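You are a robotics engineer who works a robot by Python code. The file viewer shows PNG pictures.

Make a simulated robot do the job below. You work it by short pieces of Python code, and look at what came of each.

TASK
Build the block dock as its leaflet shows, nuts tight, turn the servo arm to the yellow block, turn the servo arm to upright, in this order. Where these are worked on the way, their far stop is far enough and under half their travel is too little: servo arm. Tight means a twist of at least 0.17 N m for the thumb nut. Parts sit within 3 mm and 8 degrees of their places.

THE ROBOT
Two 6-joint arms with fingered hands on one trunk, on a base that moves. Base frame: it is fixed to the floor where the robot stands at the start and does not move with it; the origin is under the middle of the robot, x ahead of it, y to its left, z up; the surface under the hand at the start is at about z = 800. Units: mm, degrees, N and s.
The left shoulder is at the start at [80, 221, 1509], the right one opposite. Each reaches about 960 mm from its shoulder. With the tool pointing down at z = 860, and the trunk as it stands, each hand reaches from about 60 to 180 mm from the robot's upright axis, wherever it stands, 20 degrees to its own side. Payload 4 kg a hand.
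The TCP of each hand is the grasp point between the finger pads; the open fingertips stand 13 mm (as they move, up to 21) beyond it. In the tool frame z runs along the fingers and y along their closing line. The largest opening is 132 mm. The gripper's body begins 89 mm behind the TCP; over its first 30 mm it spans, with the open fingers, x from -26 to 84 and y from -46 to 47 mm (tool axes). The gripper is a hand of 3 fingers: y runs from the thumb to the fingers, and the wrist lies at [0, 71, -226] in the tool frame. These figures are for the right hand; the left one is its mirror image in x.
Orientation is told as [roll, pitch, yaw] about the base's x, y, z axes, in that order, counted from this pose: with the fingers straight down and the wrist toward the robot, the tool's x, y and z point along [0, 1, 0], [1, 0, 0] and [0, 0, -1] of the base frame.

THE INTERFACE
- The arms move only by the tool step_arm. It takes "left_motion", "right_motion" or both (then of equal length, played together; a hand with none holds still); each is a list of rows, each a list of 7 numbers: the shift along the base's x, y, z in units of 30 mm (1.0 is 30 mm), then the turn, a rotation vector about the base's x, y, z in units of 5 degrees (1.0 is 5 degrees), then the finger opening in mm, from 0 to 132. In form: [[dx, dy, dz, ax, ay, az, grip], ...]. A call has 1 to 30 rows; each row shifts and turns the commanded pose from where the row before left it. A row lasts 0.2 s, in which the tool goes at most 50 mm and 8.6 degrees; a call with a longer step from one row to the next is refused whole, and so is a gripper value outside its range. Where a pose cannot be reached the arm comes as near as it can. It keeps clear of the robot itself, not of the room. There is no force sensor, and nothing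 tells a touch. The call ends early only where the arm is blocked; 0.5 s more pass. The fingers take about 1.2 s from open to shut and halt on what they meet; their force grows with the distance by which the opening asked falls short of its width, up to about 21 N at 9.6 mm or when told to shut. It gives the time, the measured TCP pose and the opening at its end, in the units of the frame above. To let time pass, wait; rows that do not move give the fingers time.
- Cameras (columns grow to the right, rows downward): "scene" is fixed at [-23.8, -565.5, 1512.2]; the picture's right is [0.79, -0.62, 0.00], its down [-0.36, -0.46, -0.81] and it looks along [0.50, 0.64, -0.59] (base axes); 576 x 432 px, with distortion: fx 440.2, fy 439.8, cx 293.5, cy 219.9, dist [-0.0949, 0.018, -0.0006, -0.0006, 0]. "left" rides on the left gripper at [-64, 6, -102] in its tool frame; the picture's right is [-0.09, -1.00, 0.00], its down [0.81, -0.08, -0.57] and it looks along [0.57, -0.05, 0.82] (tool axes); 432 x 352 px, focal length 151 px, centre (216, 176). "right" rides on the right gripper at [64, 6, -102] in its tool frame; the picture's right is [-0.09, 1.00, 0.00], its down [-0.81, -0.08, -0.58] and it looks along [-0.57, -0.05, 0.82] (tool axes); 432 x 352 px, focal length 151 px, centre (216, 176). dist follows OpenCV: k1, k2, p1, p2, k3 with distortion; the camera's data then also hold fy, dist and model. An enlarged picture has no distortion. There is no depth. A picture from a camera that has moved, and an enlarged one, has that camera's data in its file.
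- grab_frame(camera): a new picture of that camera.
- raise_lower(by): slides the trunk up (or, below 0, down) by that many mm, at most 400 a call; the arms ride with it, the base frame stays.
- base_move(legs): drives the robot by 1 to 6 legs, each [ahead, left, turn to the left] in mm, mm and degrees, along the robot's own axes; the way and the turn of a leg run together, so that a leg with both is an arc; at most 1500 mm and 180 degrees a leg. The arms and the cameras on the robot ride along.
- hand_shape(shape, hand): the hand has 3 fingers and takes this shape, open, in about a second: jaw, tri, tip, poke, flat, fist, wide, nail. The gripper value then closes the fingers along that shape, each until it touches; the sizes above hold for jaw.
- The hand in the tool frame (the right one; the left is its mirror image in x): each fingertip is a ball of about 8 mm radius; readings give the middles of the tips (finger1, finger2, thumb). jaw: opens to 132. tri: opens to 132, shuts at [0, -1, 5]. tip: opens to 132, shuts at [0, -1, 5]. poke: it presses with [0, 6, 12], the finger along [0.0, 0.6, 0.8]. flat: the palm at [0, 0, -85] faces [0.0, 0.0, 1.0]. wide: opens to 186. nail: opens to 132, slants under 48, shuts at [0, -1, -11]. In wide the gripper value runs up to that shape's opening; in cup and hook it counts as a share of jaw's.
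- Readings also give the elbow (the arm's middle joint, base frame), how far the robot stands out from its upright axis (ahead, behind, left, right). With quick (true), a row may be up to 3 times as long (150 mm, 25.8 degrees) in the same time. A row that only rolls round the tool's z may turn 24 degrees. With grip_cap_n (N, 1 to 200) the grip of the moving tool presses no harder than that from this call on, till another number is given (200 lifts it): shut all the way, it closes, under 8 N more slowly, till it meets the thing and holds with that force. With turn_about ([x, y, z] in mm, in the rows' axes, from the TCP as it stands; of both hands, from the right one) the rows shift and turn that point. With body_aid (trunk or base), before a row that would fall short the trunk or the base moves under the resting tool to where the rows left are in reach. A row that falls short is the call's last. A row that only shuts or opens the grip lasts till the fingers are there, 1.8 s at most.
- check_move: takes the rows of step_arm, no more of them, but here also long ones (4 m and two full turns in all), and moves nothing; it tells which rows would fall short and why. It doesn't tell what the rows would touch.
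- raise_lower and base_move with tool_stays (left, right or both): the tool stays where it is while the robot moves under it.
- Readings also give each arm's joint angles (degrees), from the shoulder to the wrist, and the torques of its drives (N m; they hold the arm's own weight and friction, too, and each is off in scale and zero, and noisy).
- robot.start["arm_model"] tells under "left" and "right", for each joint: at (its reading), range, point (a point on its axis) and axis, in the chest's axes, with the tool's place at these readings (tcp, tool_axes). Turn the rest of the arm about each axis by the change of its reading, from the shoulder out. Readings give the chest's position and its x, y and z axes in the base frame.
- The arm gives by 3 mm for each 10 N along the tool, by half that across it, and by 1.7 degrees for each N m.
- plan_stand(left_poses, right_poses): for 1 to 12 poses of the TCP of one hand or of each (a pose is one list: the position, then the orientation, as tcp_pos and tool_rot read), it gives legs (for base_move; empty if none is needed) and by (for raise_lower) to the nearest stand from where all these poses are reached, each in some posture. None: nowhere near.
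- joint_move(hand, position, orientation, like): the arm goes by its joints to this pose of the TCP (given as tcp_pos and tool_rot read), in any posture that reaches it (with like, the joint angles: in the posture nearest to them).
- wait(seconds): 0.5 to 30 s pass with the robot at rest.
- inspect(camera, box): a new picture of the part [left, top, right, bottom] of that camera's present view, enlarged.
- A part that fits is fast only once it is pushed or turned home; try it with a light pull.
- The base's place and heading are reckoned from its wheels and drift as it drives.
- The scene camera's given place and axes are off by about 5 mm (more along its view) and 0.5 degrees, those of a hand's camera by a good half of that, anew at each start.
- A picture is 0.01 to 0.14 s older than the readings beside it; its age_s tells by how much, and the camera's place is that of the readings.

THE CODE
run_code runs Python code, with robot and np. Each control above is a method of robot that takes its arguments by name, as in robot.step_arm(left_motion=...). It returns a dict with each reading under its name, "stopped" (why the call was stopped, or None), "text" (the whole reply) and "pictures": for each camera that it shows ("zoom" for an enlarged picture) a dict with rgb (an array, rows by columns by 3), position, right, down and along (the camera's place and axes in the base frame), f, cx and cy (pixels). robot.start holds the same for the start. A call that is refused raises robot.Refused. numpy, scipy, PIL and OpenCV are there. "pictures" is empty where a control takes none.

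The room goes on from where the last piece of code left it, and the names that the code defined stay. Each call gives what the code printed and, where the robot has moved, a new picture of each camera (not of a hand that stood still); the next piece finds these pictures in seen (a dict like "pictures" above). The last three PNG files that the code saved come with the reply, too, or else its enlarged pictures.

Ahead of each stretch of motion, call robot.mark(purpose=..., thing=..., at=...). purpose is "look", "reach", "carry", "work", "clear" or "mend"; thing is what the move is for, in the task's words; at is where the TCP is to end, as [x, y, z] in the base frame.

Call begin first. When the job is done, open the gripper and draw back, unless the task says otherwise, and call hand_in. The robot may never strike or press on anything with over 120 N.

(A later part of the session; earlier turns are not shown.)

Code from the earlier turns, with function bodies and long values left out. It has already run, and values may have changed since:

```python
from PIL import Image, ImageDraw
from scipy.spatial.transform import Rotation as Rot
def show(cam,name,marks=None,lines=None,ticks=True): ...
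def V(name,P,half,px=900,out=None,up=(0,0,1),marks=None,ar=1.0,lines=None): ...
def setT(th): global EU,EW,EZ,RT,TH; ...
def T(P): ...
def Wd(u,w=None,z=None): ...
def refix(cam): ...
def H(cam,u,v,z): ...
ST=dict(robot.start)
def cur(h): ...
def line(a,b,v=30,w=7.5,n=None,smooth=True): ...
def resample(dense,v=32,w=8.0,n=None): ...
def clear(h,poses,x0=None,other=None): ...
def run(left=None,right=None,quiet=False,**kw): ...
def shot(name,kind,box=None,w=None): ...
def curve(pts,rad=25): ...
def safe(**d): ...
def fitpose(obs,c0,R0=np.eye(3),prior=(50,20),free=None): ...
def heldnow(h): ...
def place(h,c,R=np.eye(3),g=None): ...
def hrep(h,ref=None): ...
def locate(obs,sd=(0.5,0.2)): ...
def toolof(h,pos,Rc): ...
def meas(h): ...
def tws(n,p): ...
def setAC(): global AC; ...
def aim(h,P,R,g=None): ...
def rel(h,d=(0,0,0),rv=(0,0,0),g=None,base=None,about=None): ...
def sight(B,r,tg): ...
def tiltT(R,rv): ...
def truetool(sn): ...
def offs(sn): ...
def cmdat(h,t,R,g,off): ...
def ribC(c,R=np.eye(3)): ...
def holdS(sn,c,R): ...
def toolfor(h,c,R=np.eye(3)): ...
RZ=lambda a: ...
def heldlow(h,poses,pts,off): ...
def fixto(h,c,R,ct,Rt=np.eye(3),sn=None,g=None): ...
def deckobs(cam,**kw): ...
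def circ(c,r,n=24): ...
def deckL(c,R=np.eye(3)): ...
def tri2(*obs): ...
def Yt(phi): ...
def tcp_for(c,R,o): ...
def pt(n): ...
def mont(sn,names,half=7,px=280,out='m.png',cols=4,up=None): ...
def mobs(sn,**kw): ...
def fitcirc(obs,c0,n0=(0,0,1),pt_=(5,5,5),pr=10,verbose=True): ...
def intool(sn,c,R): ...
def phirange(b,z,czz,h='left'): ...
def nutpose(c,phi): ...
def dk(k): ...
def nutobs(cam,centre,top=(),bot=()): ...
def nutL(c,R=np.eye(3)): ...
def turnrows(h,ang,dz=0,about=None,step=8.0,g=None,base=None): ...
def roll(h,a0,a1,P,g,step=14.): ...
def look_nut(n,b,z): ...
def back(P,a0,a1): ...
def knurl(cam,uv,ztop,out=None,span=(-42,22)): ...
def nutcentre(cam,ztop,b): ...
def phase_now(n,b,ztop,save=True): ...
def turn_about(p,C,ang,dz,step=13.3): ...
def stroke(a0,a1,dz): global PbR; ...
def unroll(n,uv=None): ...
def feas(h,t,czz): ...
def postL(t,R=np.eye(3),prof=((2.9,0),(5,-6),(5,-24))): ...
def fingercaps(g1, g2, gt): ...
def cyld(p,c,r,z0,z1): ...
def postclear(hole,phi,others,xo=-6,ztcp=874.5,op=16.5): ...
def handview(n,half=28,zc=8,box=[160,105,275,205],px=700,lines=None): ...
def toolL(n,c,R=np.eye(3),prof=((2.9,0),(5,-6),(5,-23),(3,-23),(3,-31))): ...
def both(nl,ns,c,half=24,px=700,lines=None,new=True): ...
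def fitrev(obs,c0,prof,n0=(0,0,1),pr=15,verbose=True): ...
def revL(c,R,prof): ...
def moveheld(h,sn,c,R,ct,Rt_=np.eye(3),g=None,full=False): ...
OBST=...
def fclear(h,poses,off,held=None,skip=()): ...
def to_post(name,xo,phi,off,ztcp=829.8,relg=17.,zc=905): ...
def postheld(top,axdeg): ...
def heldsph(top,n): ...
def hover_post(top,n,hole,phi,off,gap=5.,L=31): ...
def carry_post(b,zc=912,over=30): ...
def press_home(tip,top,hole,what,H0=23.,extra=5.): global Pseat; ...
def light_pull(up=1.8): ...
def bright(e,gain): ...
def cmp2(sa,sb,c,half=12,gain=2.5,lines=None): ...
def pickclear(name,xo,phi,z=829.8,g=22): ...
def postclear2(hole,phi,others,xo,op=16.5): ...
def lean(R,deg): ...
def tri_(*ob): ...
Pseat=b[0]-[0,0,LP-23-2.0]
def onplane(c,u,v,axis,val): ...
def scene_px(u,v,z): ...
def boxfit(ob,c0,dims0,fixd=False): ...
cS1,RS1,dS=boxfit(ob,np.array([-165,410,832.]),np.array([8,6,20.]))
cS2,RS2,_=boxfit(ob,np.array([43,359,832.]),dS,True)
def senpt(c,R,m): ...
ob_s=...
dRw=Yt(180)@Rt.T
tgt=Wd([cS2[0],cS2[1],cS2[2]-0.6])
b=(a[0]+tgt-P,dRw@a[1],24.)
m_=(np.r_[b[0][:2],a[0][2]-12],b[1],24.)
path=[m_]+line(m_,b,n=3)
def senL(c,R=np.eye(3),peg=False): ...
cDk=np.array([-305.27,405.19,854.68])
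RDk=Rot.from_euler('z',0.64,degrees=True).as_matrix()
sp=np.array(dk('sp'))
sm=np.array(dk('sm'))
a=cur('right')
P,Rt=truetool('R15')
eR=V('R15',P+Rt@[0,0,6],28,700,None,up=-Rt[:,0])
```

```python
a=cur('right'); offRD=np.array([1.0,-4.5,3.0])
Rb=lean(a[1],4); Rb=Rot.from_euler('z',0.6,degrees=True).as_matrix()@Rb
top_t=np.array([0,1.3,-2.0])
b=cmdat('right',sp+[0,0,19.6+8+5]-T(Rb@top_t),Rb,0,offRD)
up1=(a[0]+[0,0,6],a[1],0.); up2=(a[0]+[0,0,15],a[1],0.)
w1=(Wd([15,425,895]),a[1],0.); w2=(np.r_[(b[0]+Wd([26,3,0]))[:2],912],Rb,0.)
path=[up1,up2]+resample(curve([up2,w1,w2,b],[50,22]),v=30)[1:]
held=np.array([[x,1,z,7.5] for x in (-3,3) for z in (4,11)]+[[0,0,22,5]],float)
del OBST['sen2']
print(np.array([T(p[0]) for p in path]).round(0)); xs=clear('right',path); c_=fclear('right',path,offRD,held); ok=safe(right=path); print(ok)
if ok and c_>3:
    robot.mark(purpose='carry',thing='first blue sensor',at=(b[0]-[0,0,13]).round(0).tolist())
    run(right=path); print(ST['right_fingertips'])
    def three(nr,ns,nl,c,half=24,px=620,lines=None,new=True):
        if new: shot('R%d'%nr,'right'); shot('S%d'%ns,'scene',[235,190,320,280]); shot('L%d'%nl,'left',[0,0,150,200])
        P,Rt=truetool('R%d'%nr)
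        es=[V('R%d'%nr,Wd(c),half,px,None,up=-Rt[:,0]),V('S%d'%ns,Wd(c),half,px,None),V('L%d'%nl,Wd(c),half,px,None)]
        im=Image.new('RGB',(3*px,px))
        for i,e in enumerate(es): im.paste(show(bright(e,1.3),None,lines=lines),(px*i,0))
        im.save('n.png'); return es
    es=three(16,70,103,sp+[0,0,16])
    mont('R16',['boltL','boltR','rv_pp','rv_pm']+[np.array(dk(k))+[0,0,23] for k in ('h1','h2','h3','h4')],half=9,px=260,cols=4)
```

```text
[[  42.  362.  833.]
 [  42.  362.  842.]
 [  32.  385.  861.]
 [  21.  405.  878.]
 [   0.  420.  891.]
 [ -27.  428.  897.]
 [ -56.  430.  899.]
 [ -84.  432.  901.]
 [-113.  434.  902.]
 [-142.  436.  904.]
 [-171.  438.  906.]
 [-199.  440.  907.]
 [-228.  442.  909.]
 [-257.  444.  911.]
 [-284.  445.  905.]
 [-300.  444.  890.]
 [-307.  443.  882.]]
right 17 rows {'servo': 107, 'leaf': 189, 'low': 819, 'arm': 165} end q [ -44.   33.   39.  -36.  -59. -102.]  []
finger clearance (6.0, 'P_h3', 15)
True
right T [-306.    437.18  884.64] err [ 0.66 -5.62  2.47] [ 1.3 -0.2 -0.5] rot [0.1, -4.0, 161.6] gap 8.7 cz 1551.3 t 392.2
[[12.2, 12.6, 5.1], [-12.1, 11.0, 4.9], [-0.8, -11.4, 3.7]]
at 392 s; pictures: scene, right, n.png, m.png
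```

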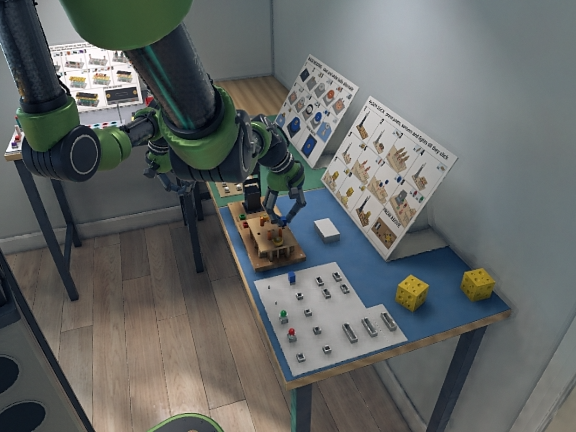

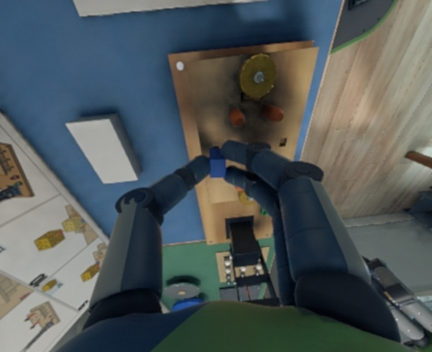

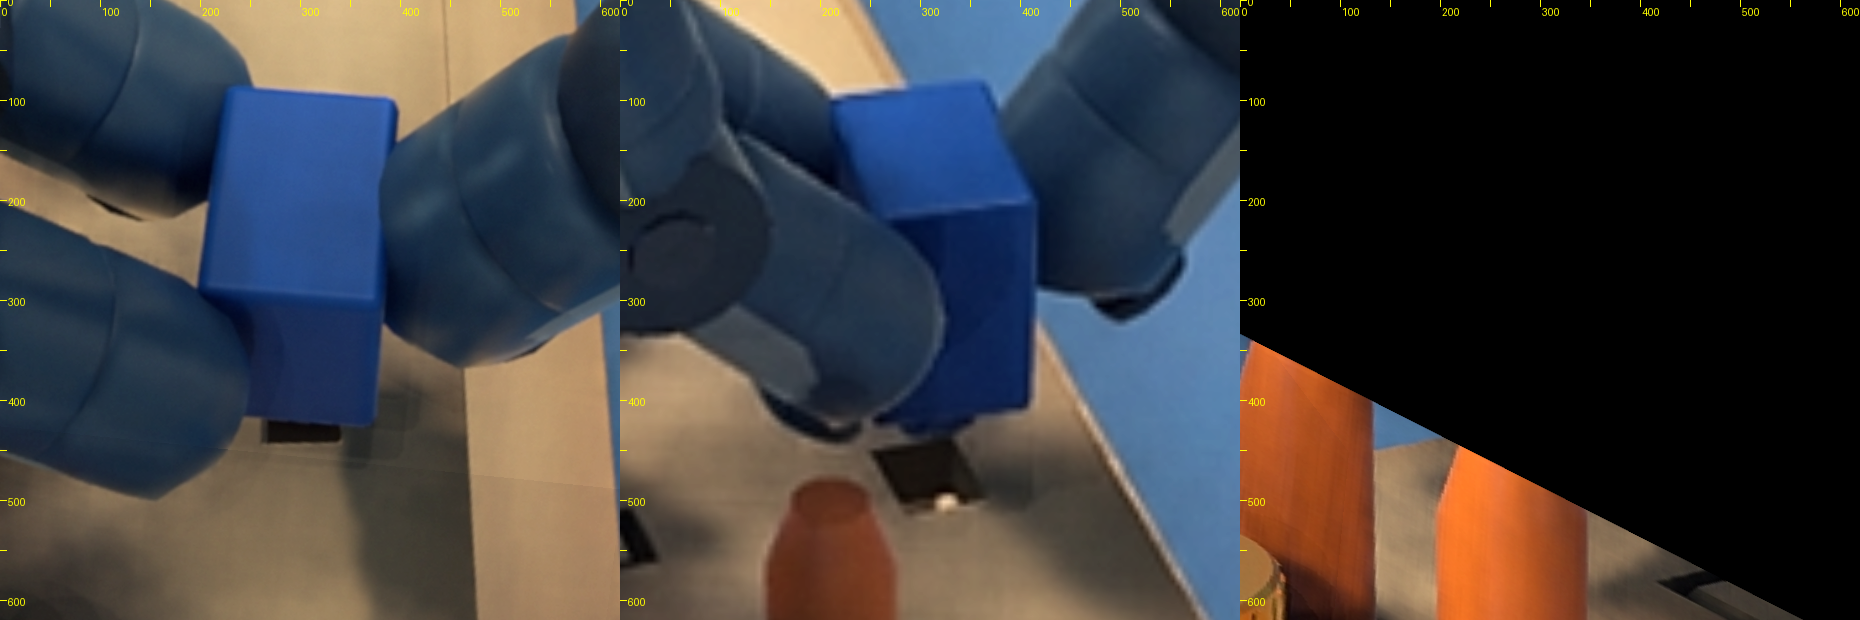

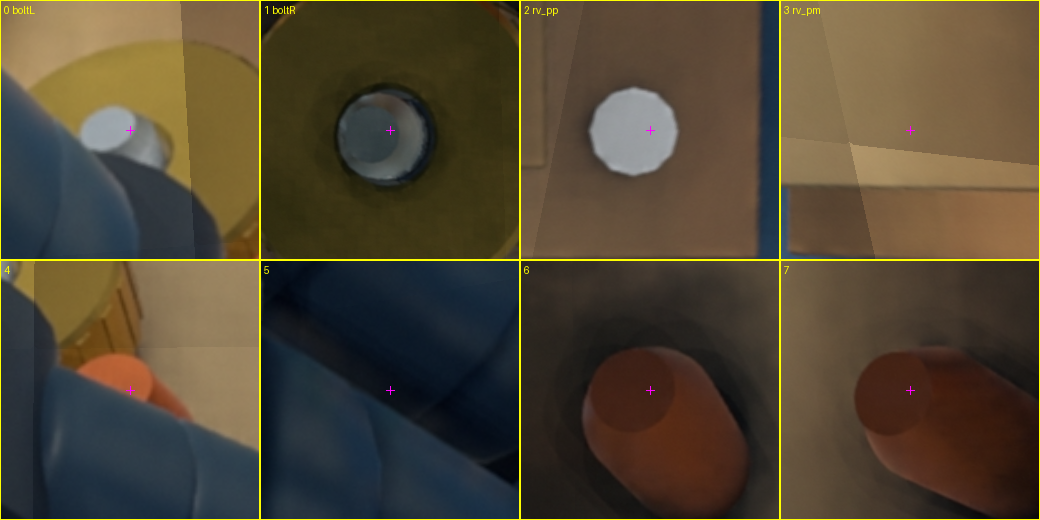

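```python
locate(mobs('R16',c0=(108,129),c1=(369,135),c2=(633,131),c6=(633,390),c7=(893,393)),sd=(1.5,0.2)); oR=offs('R16')
M=lambda *m: np.array(m)*dS
obs=[(es[0],228,85,M(-1,-1,0)),(es[0],398,99,M(-1,1,0)),(es[0],383,302,M(1,1,0)),(es[0],199,290,M(1,-1,0)),(es[0],374,428,M(1,1,-1)),
     (es[1],210,95,M(-1,-1,0)),(es[1],366,79,M(-1,1,0)),(es[1],417,201,M(1,1,0)),(es[1],411,406,M(1,1,-1)),(es[1],252,421,M(1,-1,-1))]
cS,RS=fitpose(obs,sp+[0,0,32]); holdS('R16',cS,RS)
hc=[H(es[1],u-620,v,sp[2]) for u,v in ((870,451),(955,440),(987,503),(903,515))]; print('hole by scene',np.mean(hc,0).round(2),sp.round(2),np.array(hc).round(1))
print('hole near edge by hand',[H(refix(es[0]),u,v,sp[2]).round(1) for u,v in ((265,443),(341,441))])
print('peg tip',(cS-RS[:,2]*27.6-sp).round(2))
e=V('S70',Wd(sp+[0,0,8]),12,800,None); show(bright(e,2.2),'p.png',lines=senL(cS,RS))
```

```text
located R16 [-0.91  0.01  0.6   0.04 -0.15  0.02] res [0.06, 0.23, 0.04, 0.12, 0.16]
R16 true TCP [-306.18  438.38  884.03] off [ 0.47 -4.42  1.86] rot off [ 1.41 -0.25 -0.6 ]
centre [-307.53  438.18  884.65] rot [-1.54 -0.98 -4.63] sd [0.18 0.07 0.24 0.5  0.53 0.43] res [0.03, 0.09, 0.11, 0.08, 0.21, 0.08, 0.16, 0.24, 0.26, 0.59]
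in hand [-1.35  0.23 -0.61]
hole by scene [-305.52  437.05  854.68] [-305.63  437.19  854.68] [[-310.2  433.7  854.7]
 [-309.5  440.5  854.7]
 [-300.9  440.3  854.7]
 [-301.4  433.6  854.7]]
hole near edge by hand [array([-301.4,  434.3,  854.7]), array([-301.5,  440.7,  854.7])]
peg tip [-1.46  0.23  2.38]
at 392 s; pictures: p.png
```

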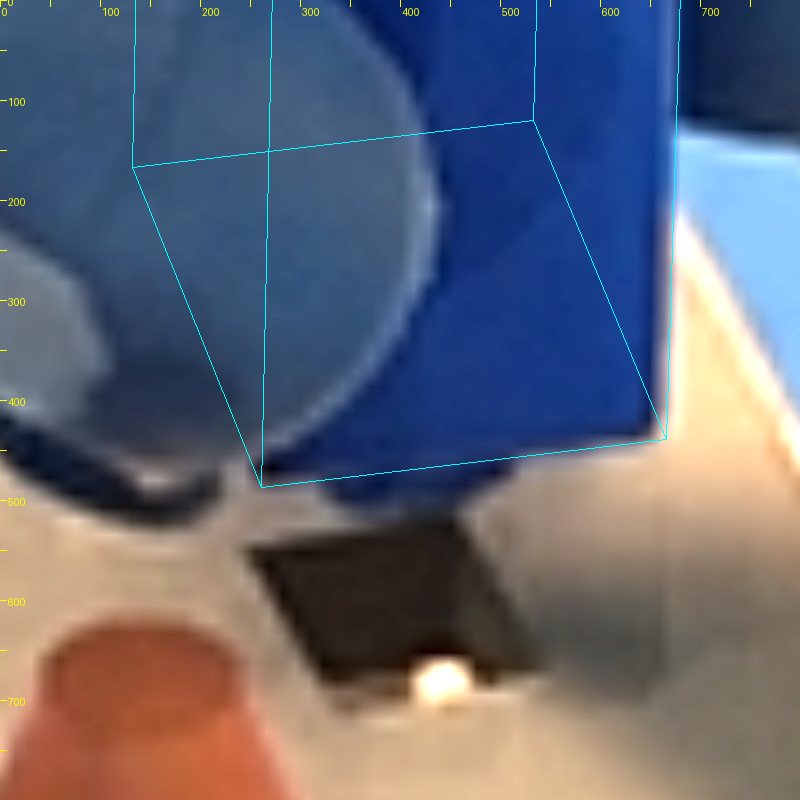

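```python
PEGS=5.5
a=cur('right'); b=moveheld('right','R16',cS-RS[:,2]*(19.6+PEGS),RS,sp+[0.05,0,1.5],Rt_=RDk,full=True)
run(right=line(a,b,n=2))
def two(nr,ns,c,half=24,px=700,lines=None,new=True):
    if new: shot('R%d'%nr,'right'); shot('S%d'%ns,'scene',[235,190,320,280])
    P,Rt=truetool('R%d'%nr)
    es=[V('R%d'%nr,Wd(c),half,px,None,up=-Rt[:,0]),V('S%d'%ns,Wd(c),half,px,None)]
    im=Image.new('RGB',(2*px,px))
    for i,e in enumerate(es): im.paste(show(bright(e,1.4),None,lines=lines),(px*i,0))
    im.save('n.png'); return es
es=two(17,71,sp+[0,0,14])
mont('R17',['boltL','boltR','rv_pp']+[np.array(dk(k))+[0,0,23] for k in ('h3','h4')],half=9,px=260,cols=5)
```

```text
right T [-303.39  436.74  881.8 ] err [ 1.34 -5.21  3.02] [ 1.27 -0.21 -0.58] rot [-0.7, -2.5, 166.9] gap 8.7 cz 1551.3 t 393.1
at 393 s; pictures: scene, right, n.png, m.png
```

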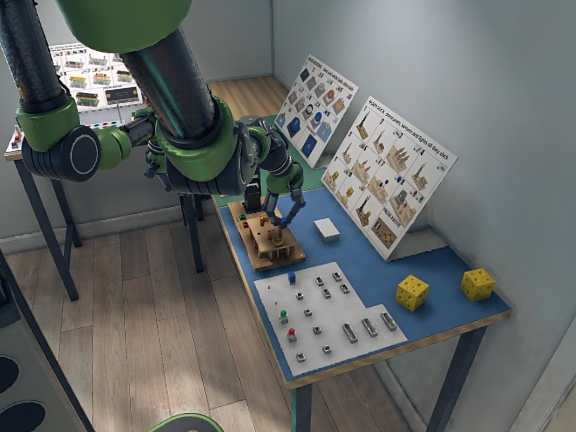

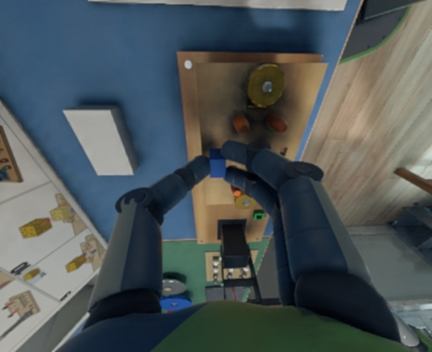

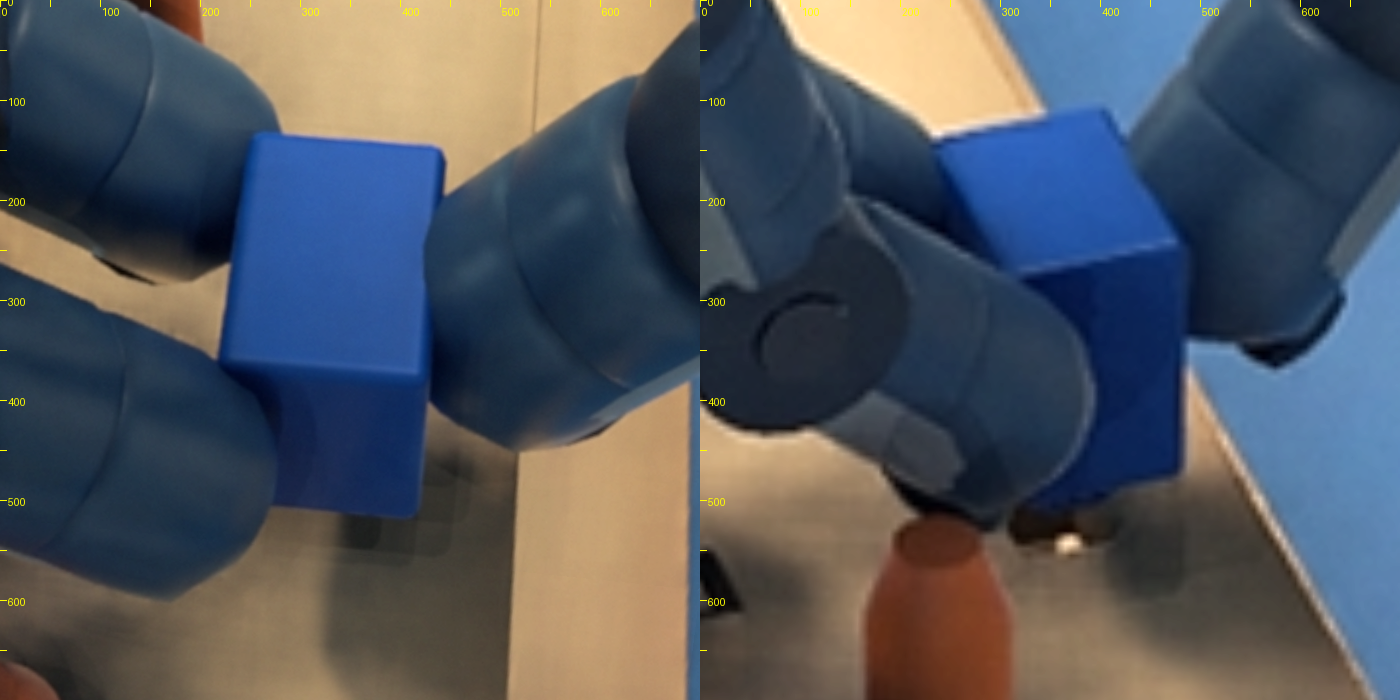

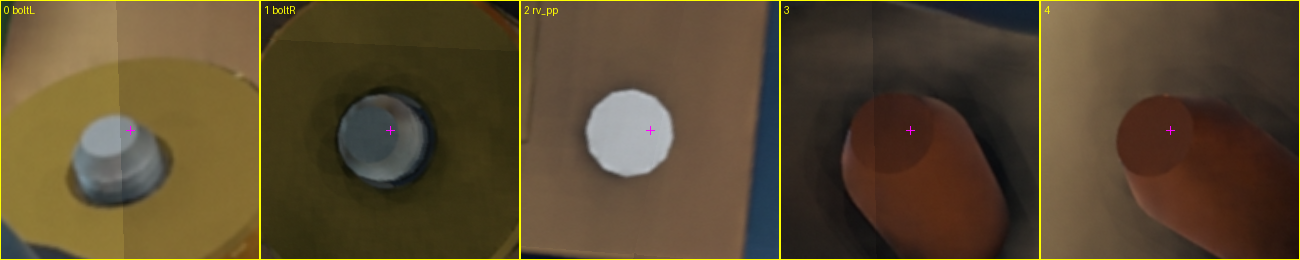

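```python
locate(mobs('R17',c0=(108,136),c1=(369,136),c2=(629,133),c3=(890,132),c4=(1155,136)),sd=(1.5,0.2)); oR=offs('R17')
obs=[(es[0],254,130,M(-1,-1,0)),(es[0],446,147,M(-1,1,0)),(es[0],429,377,M(1,1,0)),(es[0],220,364,M(1,-1,0)),(es[0],418,519,M(1,1,-1)),
     (es[1],228,137,M(-1,-1,0)),(es[1],404,107,M(-1,1,0)),(es[1],487,242,M(1,1,0)),(es[1],485,473,M(1,1,-1))]
cS,RS=fitpose(obs,sp+[0,0,27]); holdS('R17',cS,RS)
tip=cS-RS[:,2]*(19.6+PEGS); print('peg tip',(tip-sp).round(2))
```

```text
located R17 [-1.2   0.26  0.09 -0.03 -0.1   0.02] res [0.05, 0.19, 0.03, 0.16, 0.24]
R17 true TCP [-303.72  438.15  881.85] off [ 1.01 -3.8   3.07] rot off [ 1.34 -0.18 -0.65]
centre [-305.21  437.8   882.25] rot [ 0.15 -0.14  0.78] sd [0.19 0.07 0.25 0.49 0.54 0.44] res [0.16, 0.1, 0.09, 0.16, 0.12, 0.44, 0.2, 0.07, 0.24]
in hand [-1.52  0.21 -0.37]
peg tip [0.47 0.68 2.47]
at 393 s; pictures: none, as the robot has not moved
```

```python
def press_h(h,tip,top,hole,what,H0,extra=6.,k=0.9):
    global Pseat
    a=cur(h); d=(hole-tip)*[k,k,0]; dz=top[2]-hole[2]-H0
    Pseat=a[0]+Wd(d)-[0,0,dz]; robot.mark(purpose='work',thing=what,at=Pseat.round(0).tolist())
    path=[(a[0]+Wd(d)-[0,0,dz*f],a[1],0.) for f in (0.1,0.35,0.7,1.0)]+[(Pseat-[0,0,extra*f],a[1],0.) for f in (0.55,1)]
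    run(**{h:path}); print(ST[h+'_fingertips'],ST[h+'_joint torques'])
press_h('right',tip,cS,sp+[0.1,0,0],'first blue sensor',19.6)
es=two(18,72,sp+[0,0,10],lines=senL(sp+[0,0,19.6],RDk))
mont('R18',['boltL','boltR','rv_pp']+[np.array(dk(k))+[0,0,23] for k in ('h3','h4')],half=9,px=260,cols=5)
```

```text
right T [-303.71  435.54  873.21] err [ 1.36 -5.79  8.4 ] [ 1.41  0.07 -0.56] rot [-1.0, -2.3, 166.8] gap 9.3 cz 1551.1 t 394.7
[[11.6, 10.5, 4.3], [-12.1, 11.0, 4.9], [-0.6, -12.0, 3.4]] [-0.86, 11.68, 1.86, 2.86, 0.25, 0.54, 0.07]
at 395 s; pictures: scene, right, n.png, m.png
```

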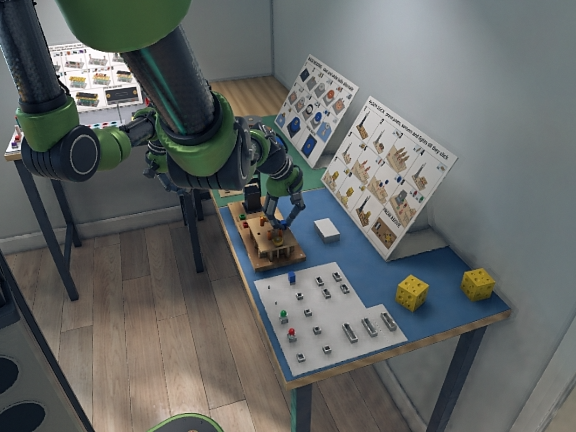

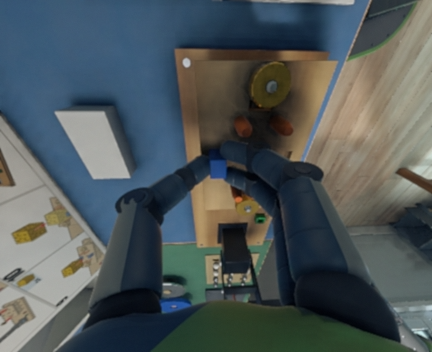

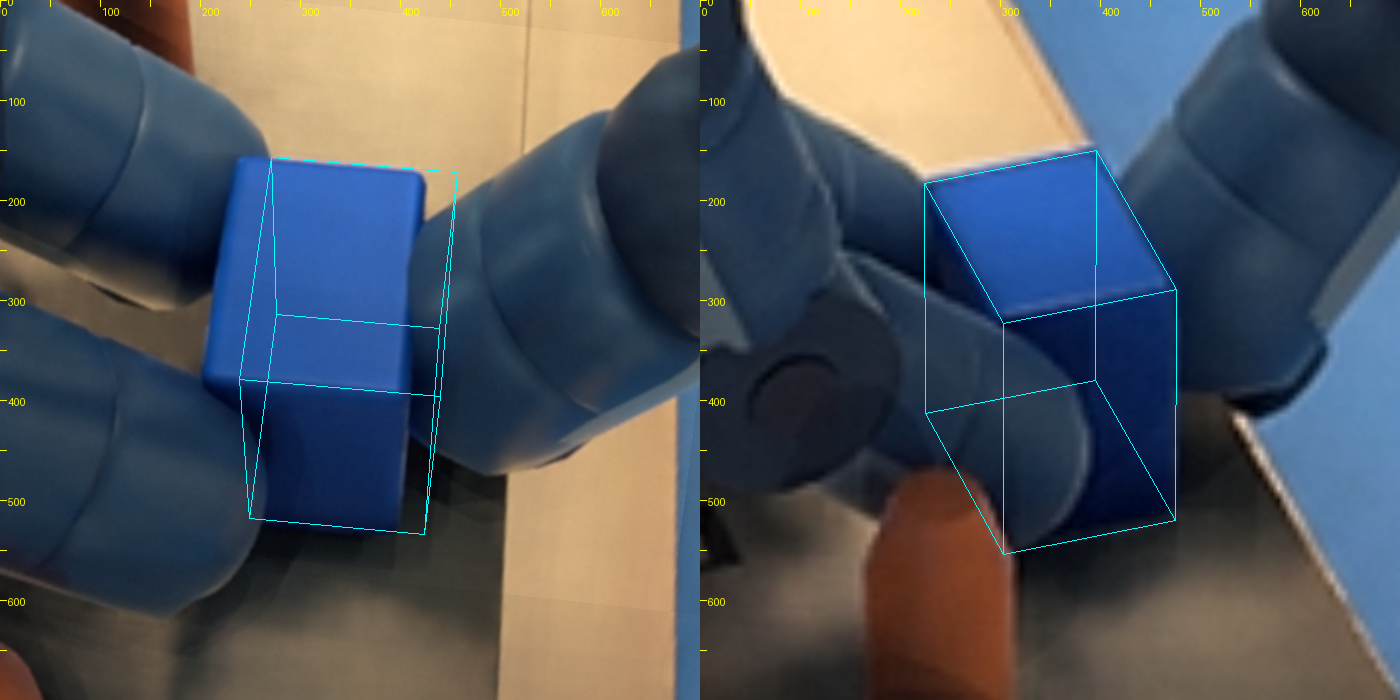

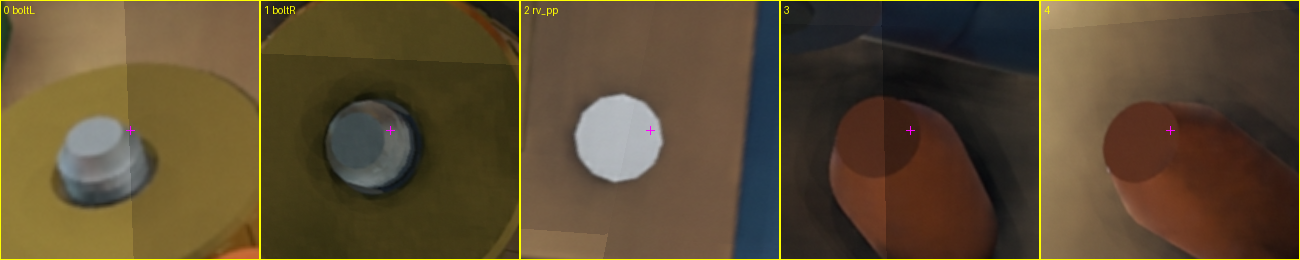

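```python
locate(mobs('R18',c0=(94,137),c1=(357,140),c2=(619,138),c3=(879,136),c4=(1142,141)),sd=(2,0.2)); oR=offs('R18')
obs=[(es[0],237,155,M(-1,-1,0)),(es[0],426,171,M(-1,1,0)),(es[0],408,395,M(1,1,0)),(es[0],203,381,M(1,-1,0)),(es[0],399,533,M(1,1,-1)),
     (es[1],222,178,M(-1,-1,0)),(es[1],396,146,M(-1,1,0)),(es[1],477,286,M(1,1,0))]
cS,RS=fitpose(obs,sp+[0,0,19.6]); holdS('R18',cS,RS); print((cS-sp).round(2))
def pull_h(h,up=2.0):
    a=cur(h); run(**{h:[(Pseat-[0,0,1],a[1],0.),(Pseat+[0,0,up],a[1],0.)]}); print(ST[h+'_fingertips'],ST[h+'_joint torques'])
pull_h('right',1.8)
shot('S73','scene',[235,190,320,280]); cmp2('S72','S73',sp+[0,0,12],half=16,gain=2.0,lines=senL(cS,RS))
```

```text
located R18 [-1.89  0.34  0.64 -0.04 -0.15  0.05] res [0.1, 0.15, 0.04, 0.12, 0.21]
R18 true TCP [-304.45  437.72  872.85] off [ 0.62 -3.61  8.03] rot off [ 1.5   0.1  -0.69]
centre [-305.8   437.24  874.51] rot [0.85 0.51 0.65] sd [0.2  0.07 0.26 0.53 0.52 0.44] res [0.1, 0.1, 0.11, 0.11, 0.05, 0.19, 0.12, 0.07]
in hand [-1.42  0.4  -1.62]
[-0.17  0.05 19.83]
right T [-304.81  436.94  873.37] err [ 0.26 -4.39  0.75] [ 1.26 -0.06 -0.47] rot [-0.8, -2.5, 167.0] gap 9.4 cz 1551.5 t 395.7
[[12.0, 10.7, 5.1], [-12.1, 11.0, 4.9], [-0.6, -12.0, 3.4]] [-0.2, 16.5, 1.85, 7.52, -0.65, -0.03, -0.21]
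at 396 s; pictures: scene, n.png
```

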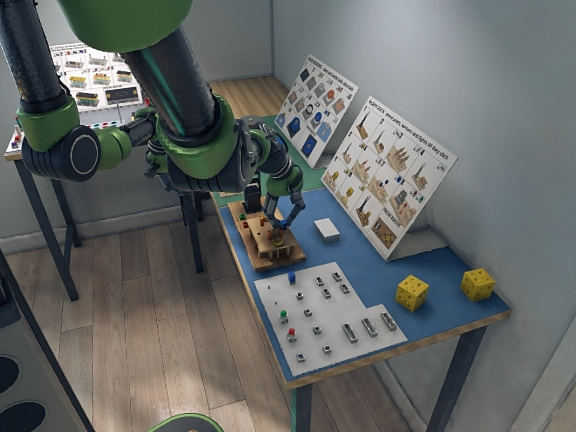

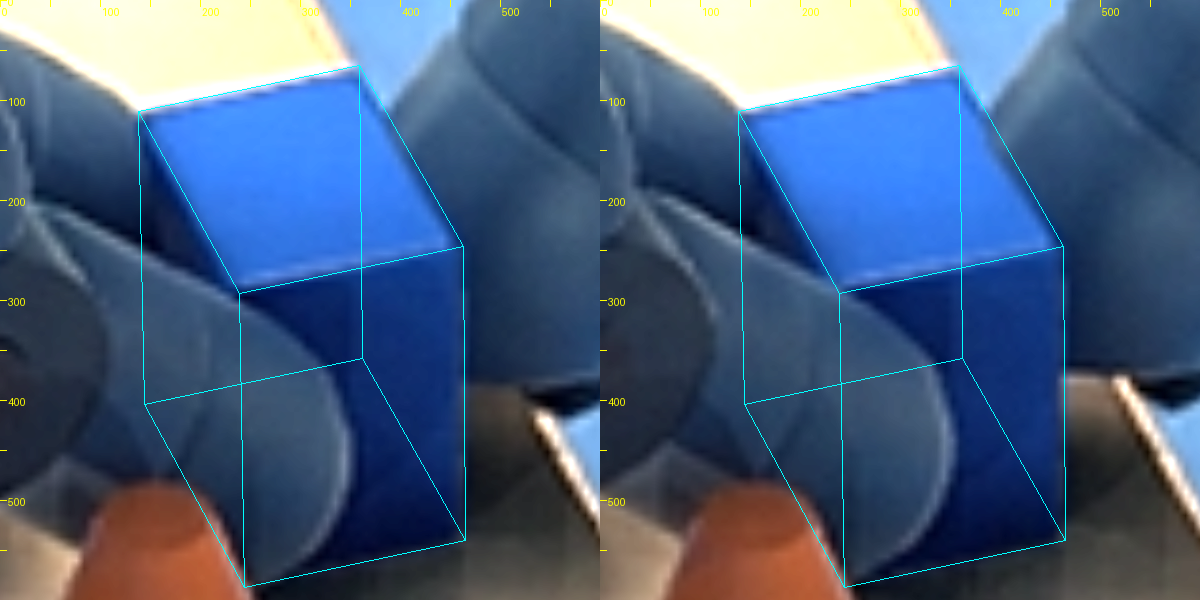

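```python
a=cur('right'); off=np.array([0.8,-4.6,2.9])
Rp=Rot.from_rotvec(Wd(np.radians([-1.3,0.2,0.8]))).as_matrix()@Yt(180)
b=cmdat('right',[cS1[0],cS1[1],829.0],Rp,24,off)
p0=(a[0],a[1],21.); p1=(np.r_[a[0][:2],901],a[1],21.); m_=(Wd([-200,425,899]),Rp,23.); w=(np.r_[b[0][:2],865],Rp,24.)
path=resample(curve([p0,p1,m_,w,b],[12,35,18]),v=26)
del OBST['sen1']
print(np.array([T(p[0]) for p in path]).round(0)); clear('right',path); c_=fclear('right',[p0]+path,np.array([0.7,-4,2.8])); ok=safe(right=[p0]+path)
if ok and c_>1.5:
    robot.mark(purpose='clear',thing='first blue sensor',at=p1[0].round(0).tolist())
    run(right=[p0],quiet=True)
    robot.mark(purpose='reach',thing='second blue sensor',at=b[0].round(0).tolist())
    run(right=path); print(ST['right_fingertips'])
    shot('R19','right',[150,100,285,215]); P,Rt=truetool('R19')
    eR=V('R19',P+Rt@[0,0,6],28,700,None,up=-Rt[:,0]); show(bright(eR,1.2),'p.png',lines=senL(T(P)+[0,0,0.6],RT.T@Rt@Yt(180).T@RT))
    shot('S74','scene',[235,190,320,280]); show(V('S74',Wd(cDk+[0,0,8]),55,1000,None,ar=0.8),'n.png',lines=senL(cS,RS)[:2])
```

```text
[[-305.  441.  881.]
 [-302.  441.  898.]
 [-280.  437.  901.]
 [-257.  434.  900.]
 [-235.  430.  900.]
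 [-212.  427.  897.]
 [-191.  422.  888.]
 [-175.  417.  873.]
 [-166.  415.  852.]
 [-166.  415.  834.]
 [-166.  415.  826.]]
right 11 rows {'servo': 111, 'leaf': 180, 'low': 813, 'arm': 167} end q [ -41.    7.   67.  -39.  -58. -104.]  []
finger clearance (1.6, 'P_h3', 0)
right T [-164.15  409.37  829.77] err [ 2.   -5.56  3.67] [ 1.3  -0.01 -0.63] rot [-0.1, -0.2, 161.4] gap 24.5 cz 1551.8 t 399.6
[[12.4, 20.0, 4.8], [-11.7, 19.2, 4.9], [-0.8, -21.1, 3.6]]
at 400 s; pictures: scene, right, p.png, n.png
```

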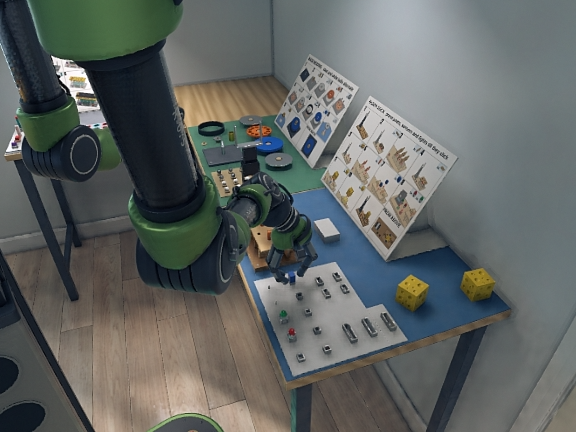

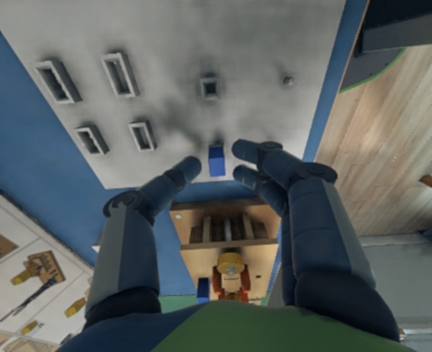

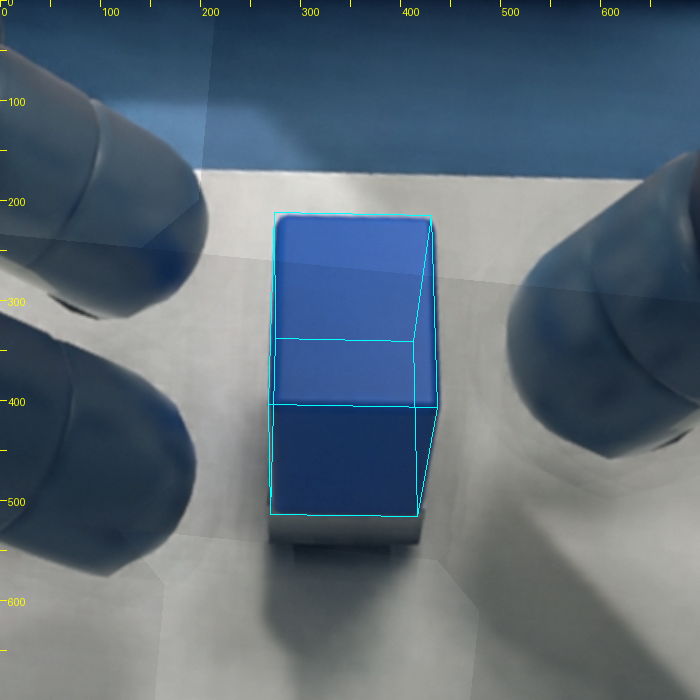

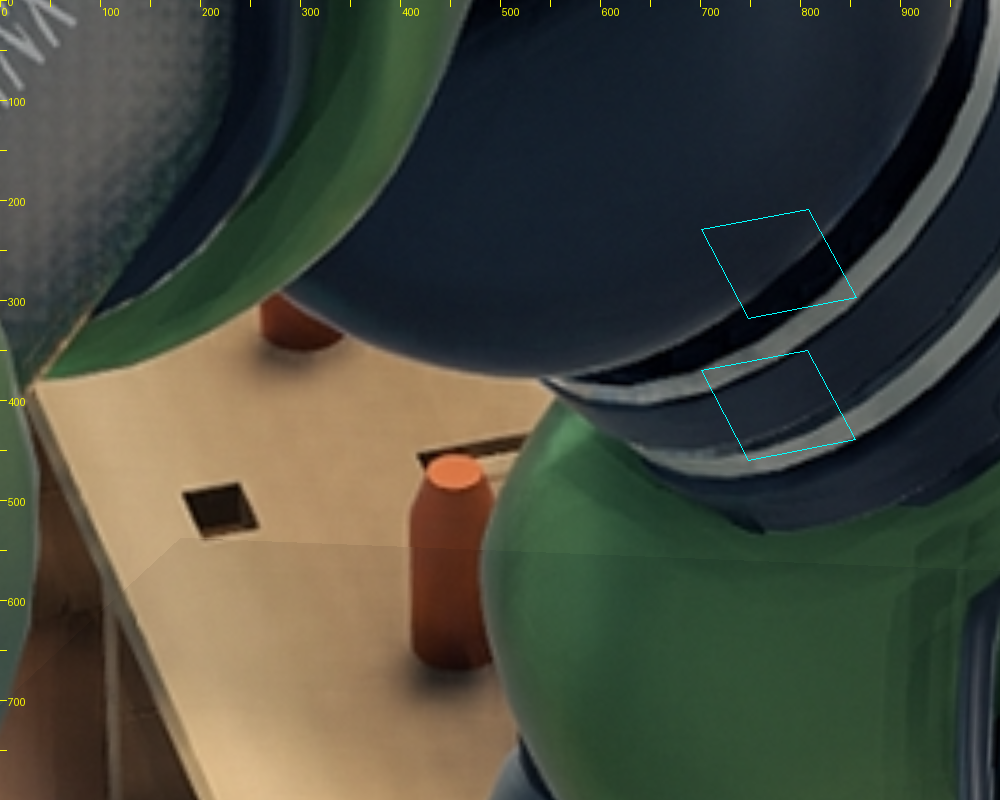

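```python
OBST['S_sp']=(sp,10.6,855,874.6)
a=cur('right')
r=run(right=[(a[0],a[1],0.),(a[0],a[1],0.)],grip_cap_n=18,quiet=True); print(ST['right_finger_gap'],ST['right_fingertips'])
offRD=np.array([0.8,-4.0,2.7])
Rb=Rot.from_euler('z',2.5,degrees=True).as_matrix()@lean(a[1],2.7); top_t=np.array([-0.7,0.3,-0.6])
b=cmdat('right',sm+[0,0,19.6+PEGS+4]-T(Rb@top_t),Rb,0,offRD)
up1=(a[0]+[0,0,6],a[1],0.); up2=(a[0]+[0,0,15],a[1],0.)
w1=(Wd([-172,400,903]),a[1],0.); w2=(np.r_[(b[0]+Wd([24,-3,0]))[:2],910],Rb,0.)
path=[up1,up2]+resample(curve([up2,w1,w2,b],[36,20]),v=27)[1:]
print(np.array([T(p[0]) for p in path]).round(0)); xs=clear('right',path); c_=fclear('right',path,offRD,held); ok=safe(right=path); print(ok)
if ok and c_>3:
    robot.mark(purpose='carry',thing='second blue sensor',at=(b[0]-[0,0,10]).round(0).tolist())
    run(right=path); print(ST['right_fingertips'])
    es=two(20,75,sm+[0,0,16])
    mont('R20',['boltL','boltR','rv_pp','rv_pm']+[np.array(dk(k))+[0,0,23] for k in ('h1','h2','h3','h4')],half=9,px=260,cols=4)
```

```text
10.0 [[12.0, 12.4, 5.0], [-12.2, 11.5, 4.8], [0.1, -12.3, 2.6]]
[[-166.  415.  832.]
 [-166.  415.  841.]
 [-169.  409.  867.]
 [-176.  402.  889.]
 [-194.  395.  903.]
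 [-218.  389.  906.]
 [-241.  384.  907.]
 [-265.  378.  909.]
 [-287.  376.  901.]
 [-300.  377.  887.]
 [-305.  377.  880.]]
right 11 rows {'servo': 110, 'leaf': 191, 'low': 818, 'arm': 111} end q [ -51.   25.   52.  -36.  -65. -101.]  []
finger clearance (11.9, 'P_h4', 7)
True
right T [-302.56  373.47  886.21] err [ 2.47 -4.01  5.75] [ 1.07 -0.04 -0.51] rot [-0.1, -3.0, 163.8] gap 9.1 cz 1551.4 t 403.9
[[11.6, 10.9, 4.5], [-12.2, 11.5, 4.8], [0.2, -13.1, 2.3]]
at 404 s; pictures: scene, right, n.png, m.png
```

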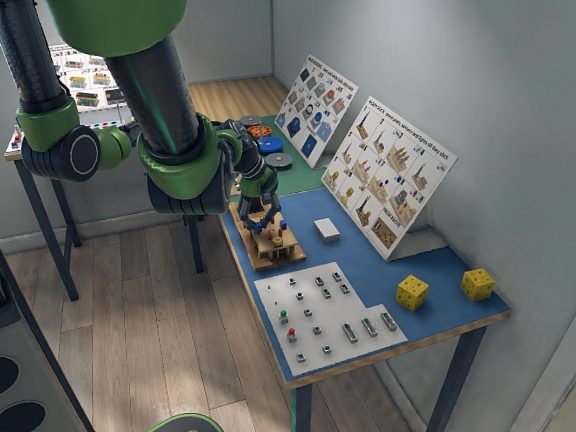

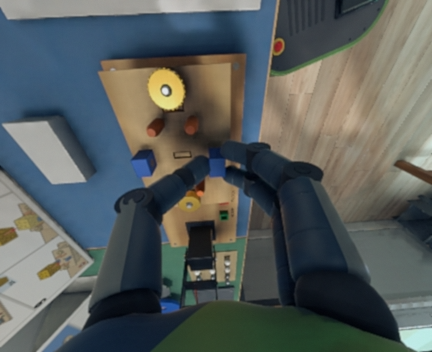

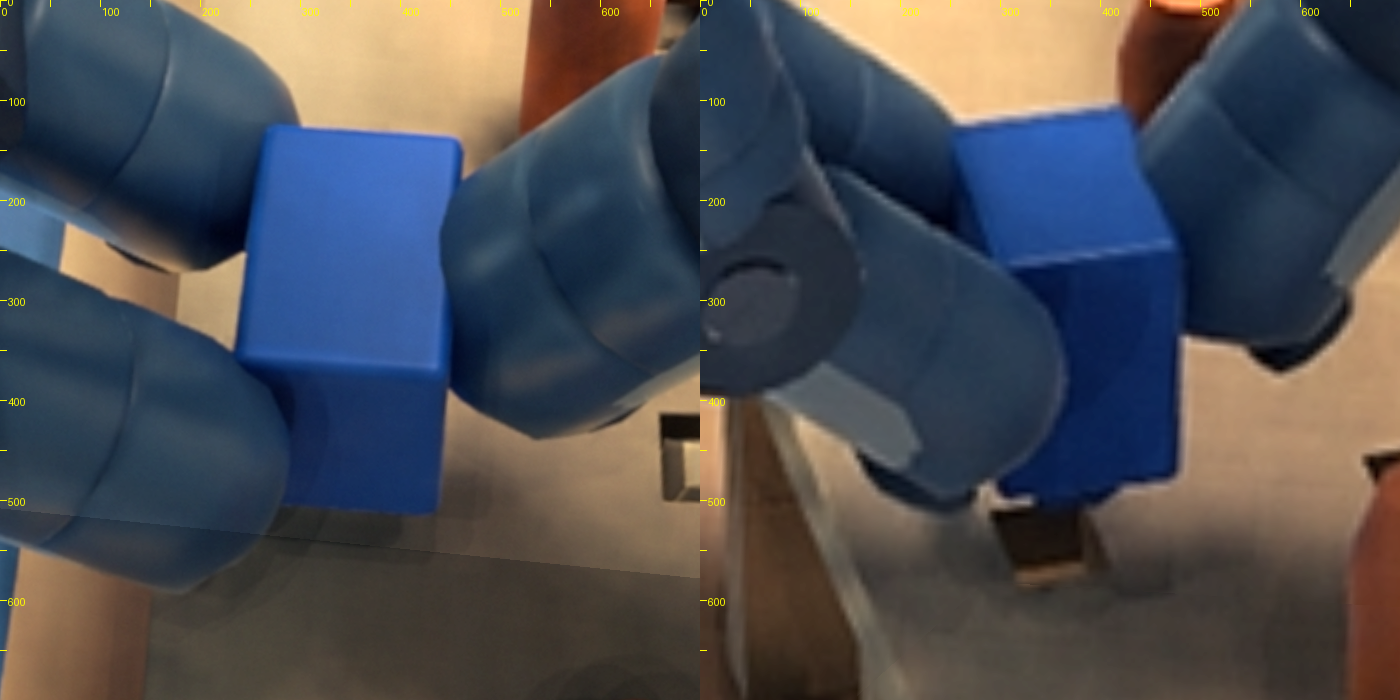

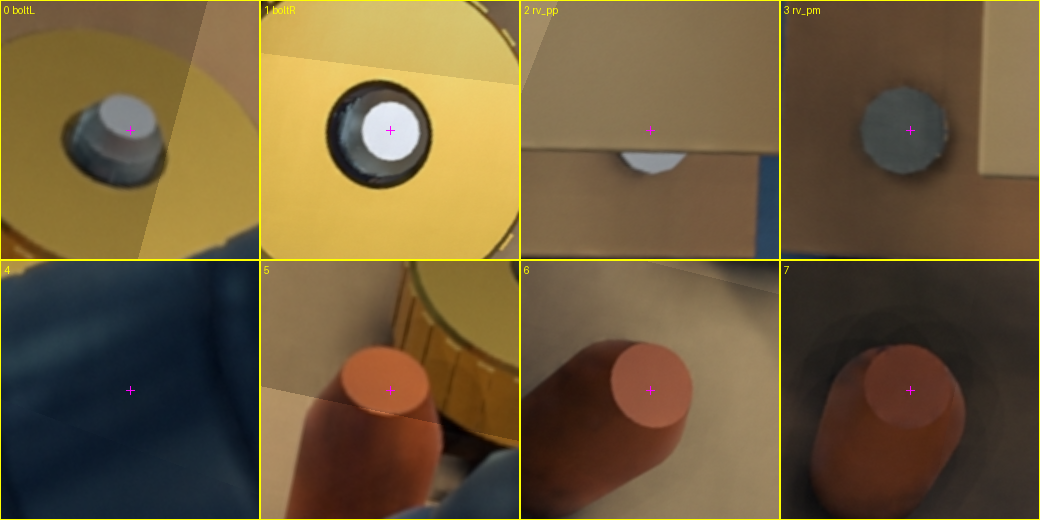

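```python
locate(mobs('R20',c0=(127,116),c1=(391,131),c3=(904,130),c5=(386,380),c6=(652,385),c7=(909,386)),sd=(2,0.2)); oR=offs('R20')
obs=[(es[0],268,124,M(-1,-1,0)),(es[0],463,139,M(-1,1,0)),(es[0],449,371,M(1,1,0)),(es[0],237,358,M(1,-1,0)),(es[0],436,516,M(1,1,-1)),
     (es[1],250,126,M(-1,-1,0)),(es[1],425,105,M(-1,1,0)),(es[1],482,243,M(1,1,0)),(es[1],480,476,M(1,1,-1)),(es[1],298,496,M(1,-1,-1))]
cS,RS=fitpose(obs,sm+[0,0,29]); holdS('R20',cS,RS)
hc=[H(es[1],u,v,sm[2]) for u,v in ((290,510),(383,501),(409,572),(318,588))]; print('hole by scene',np.mean(hc,0).round(2),sm.round(2))
tip=cS-RS[:,2]*(19.6+PEGS); print('peg tip',(tip-sm).round(2))
a=cur('right'); b=moveheld('right','R20',tip,RS,sm+[0.05,-0.1,1.4],Rt_=RDk,full=True)
run(right=line(a,b,n=2))
es=two(21,76,sm+[0,0,14])
mont('R21',['boltL','boltR','rv_pm']+[np.array(dk(k))+[0,0,23] for k in ('h2','h3','h4')],half=9,px=260,cols=6)
```

```text
located R20 [-0.18 -0.34  1.01  0.09 -0.11  0.1 ] res [0.09, 0.13, 0.08, 0.08, 0.04, 0.06]
R20 true TCP [-302.69  373.83  885.07] off [ 2.34 -3.66  4.62] rot off [ 1.1  -0.14 -0.66]
centre [-303.66  374.04  885.49] rot [-0.67 -1.44 -1.84] sd [0.18 0.07 0.24 0.47 0.51 0.43] res [0.09, 0.17, 0.06, 0.06, 0.07, 0.14, 0.28, 0.07, 0.25, 0.42]
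in hand [-0.96 -0.23 -0.43]
hole by scene [-304.19  373.01  854.68] [-304.91  373.19  854.68]
peg tip [1.88 0.54 5.72]
right T [-304.13  372.64  880.61] err [ 2.11 -3.95  4.49] [ 1.29 -0.07 -0.52] rot [-1.5, -2.0, 166.5] gap 9.1 cz 1551.4 t 405.0
at 405 s; pictures: scene, right, n.png, m.png
```

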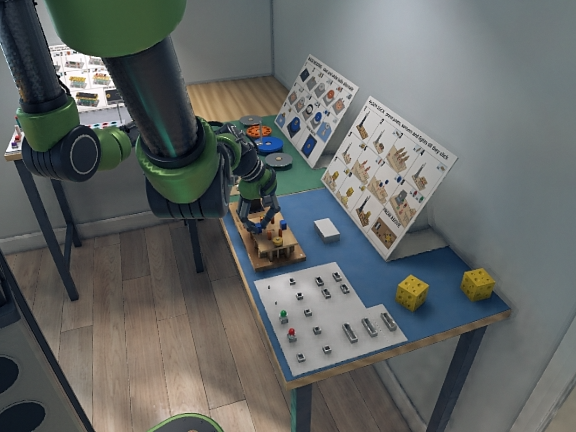

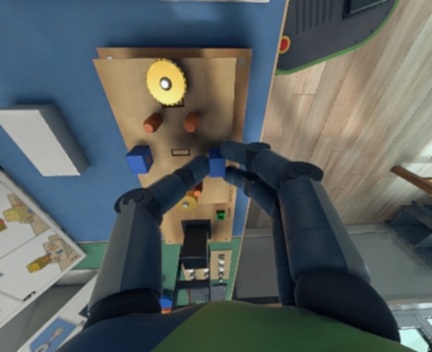

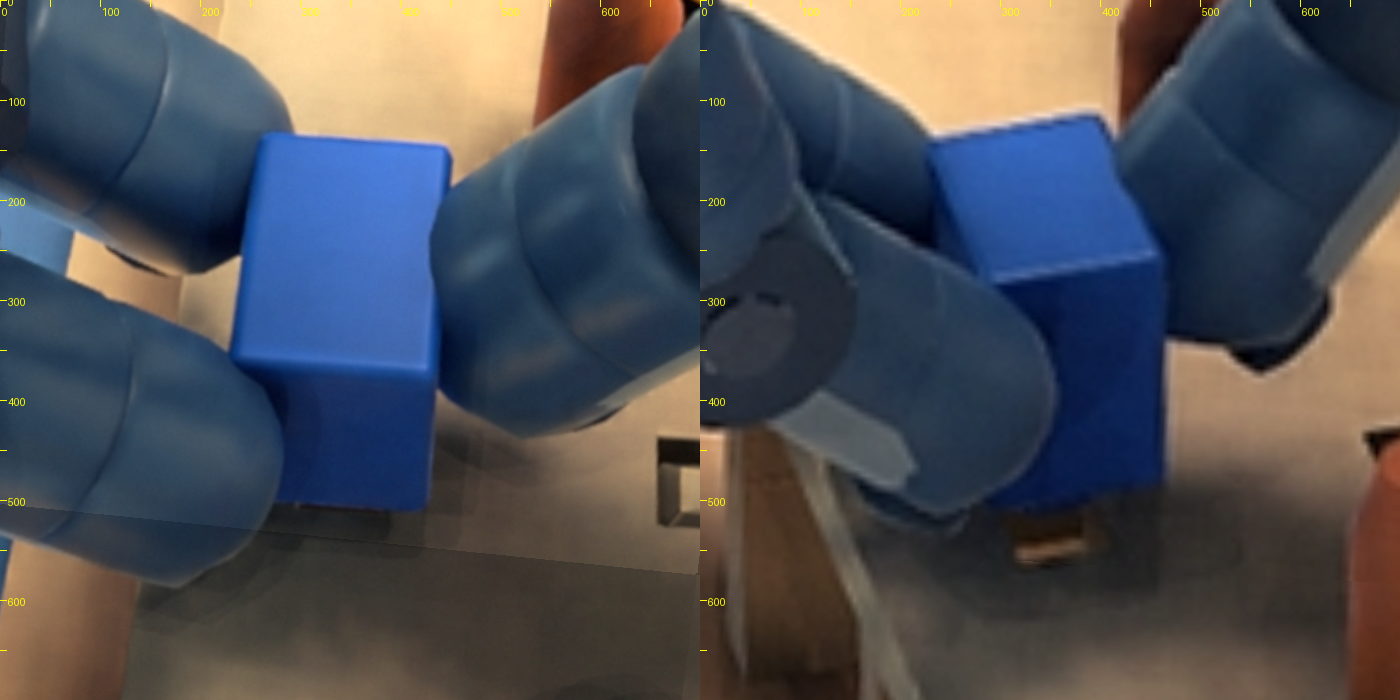

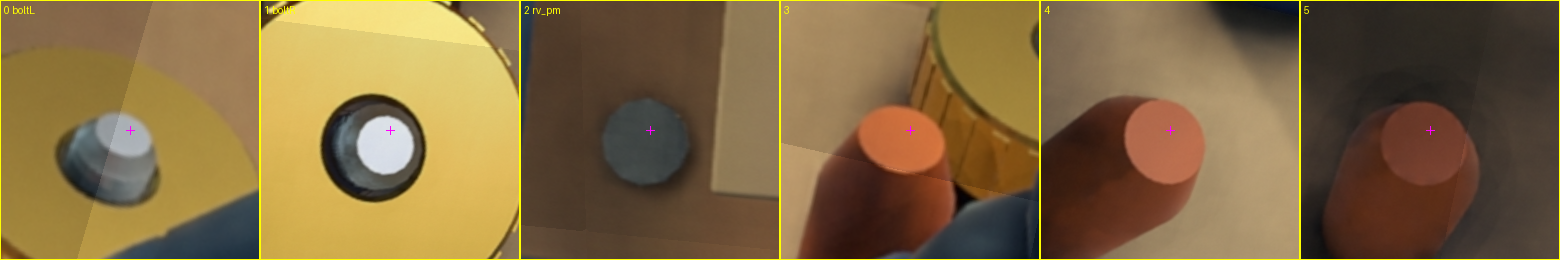

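```python
locate(mobs('R21',c0=(124,134),c1=(385,145),c2=(645,141),c3=(902,139),c4=(1164,141),c5=(1423,143)),sd=(2,0.2)); oR=offs('R21')
obs=[(es[0],260,131,M(-1,-1,0)),(es[0],453,146,M(-1,1,0)),(es[0],438,372,M(1,1,0)),(es[0],230,360,M(1,-1,0)),(es[0],427,513,M(1,1,-1)),
     (es[1],227,142,M(-1,-1,0)),(es[1],400,112,M(-1,1,0)),(es[1],464,255,M(1,1,0)),(es[1],467,485,M(1,1,-1))]
cS,RS=fitpose(obs,sm+[0,0,26.5]); tip=cS-RS[:,2]*(19.6+PEGS); print('peg tip',(tip-sm).round(2))
if np.abs((tip-sm)[:2]).max()<1.3:
    press_h('right',tip,cS,sm+[0.25,-0.1,0],'second blue sensor',19.7)
    es=two(22,77,sm+[0,0,10],lines=senL(sm+[0,0,19.8],RDk))
    mont('R22',['boltL','boltR','rv_pm']+[np.array(dk(k))+[0,0,23] for k in ('h2','h3','h4')],half=9,px=260,cols=6)
```

```text
located R21 [-0.43  1.07  0.67  0.14 -0.    0.08] res [0.09, 0.15, 0.08, 0.12, 0.07, 0.03]
R21 true TCP [-305.14  373.06  880.52] off [ 1.1  -3.53  4.4 ] rot off [ 1.24 -0.21 -0.58]
centre [-306.19  373.16  880.73] rot [ 0.86 -0.07  0.57] sd [0.19 0.07 0.25 0.49 0.52 0.45] res [0.18, 0.14, 0.14, 0.13, 0.06, 0.12, 0.1, 0.1, 0.1]
peg tip [-1.25  0.35  0.95]
right T [-304.36  371.59  872.68] err [ 0.53 -4.6   8.9 ] [ 1.42  0.09 -0.58] rot [-1.5, -1.8, 166.3] gap 9.7 cz 1551.1 t 406.7
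[[11.8, 10.7, 3.6], [-12.1, 9.9, 4.8], [0.2, -13.1, 2.3]] [-0.76, 10.56, 1.85, 2.43, 0.37, 0.88, 0.13]
at 407 s; pictures: scene, right, n.png, m.png
```

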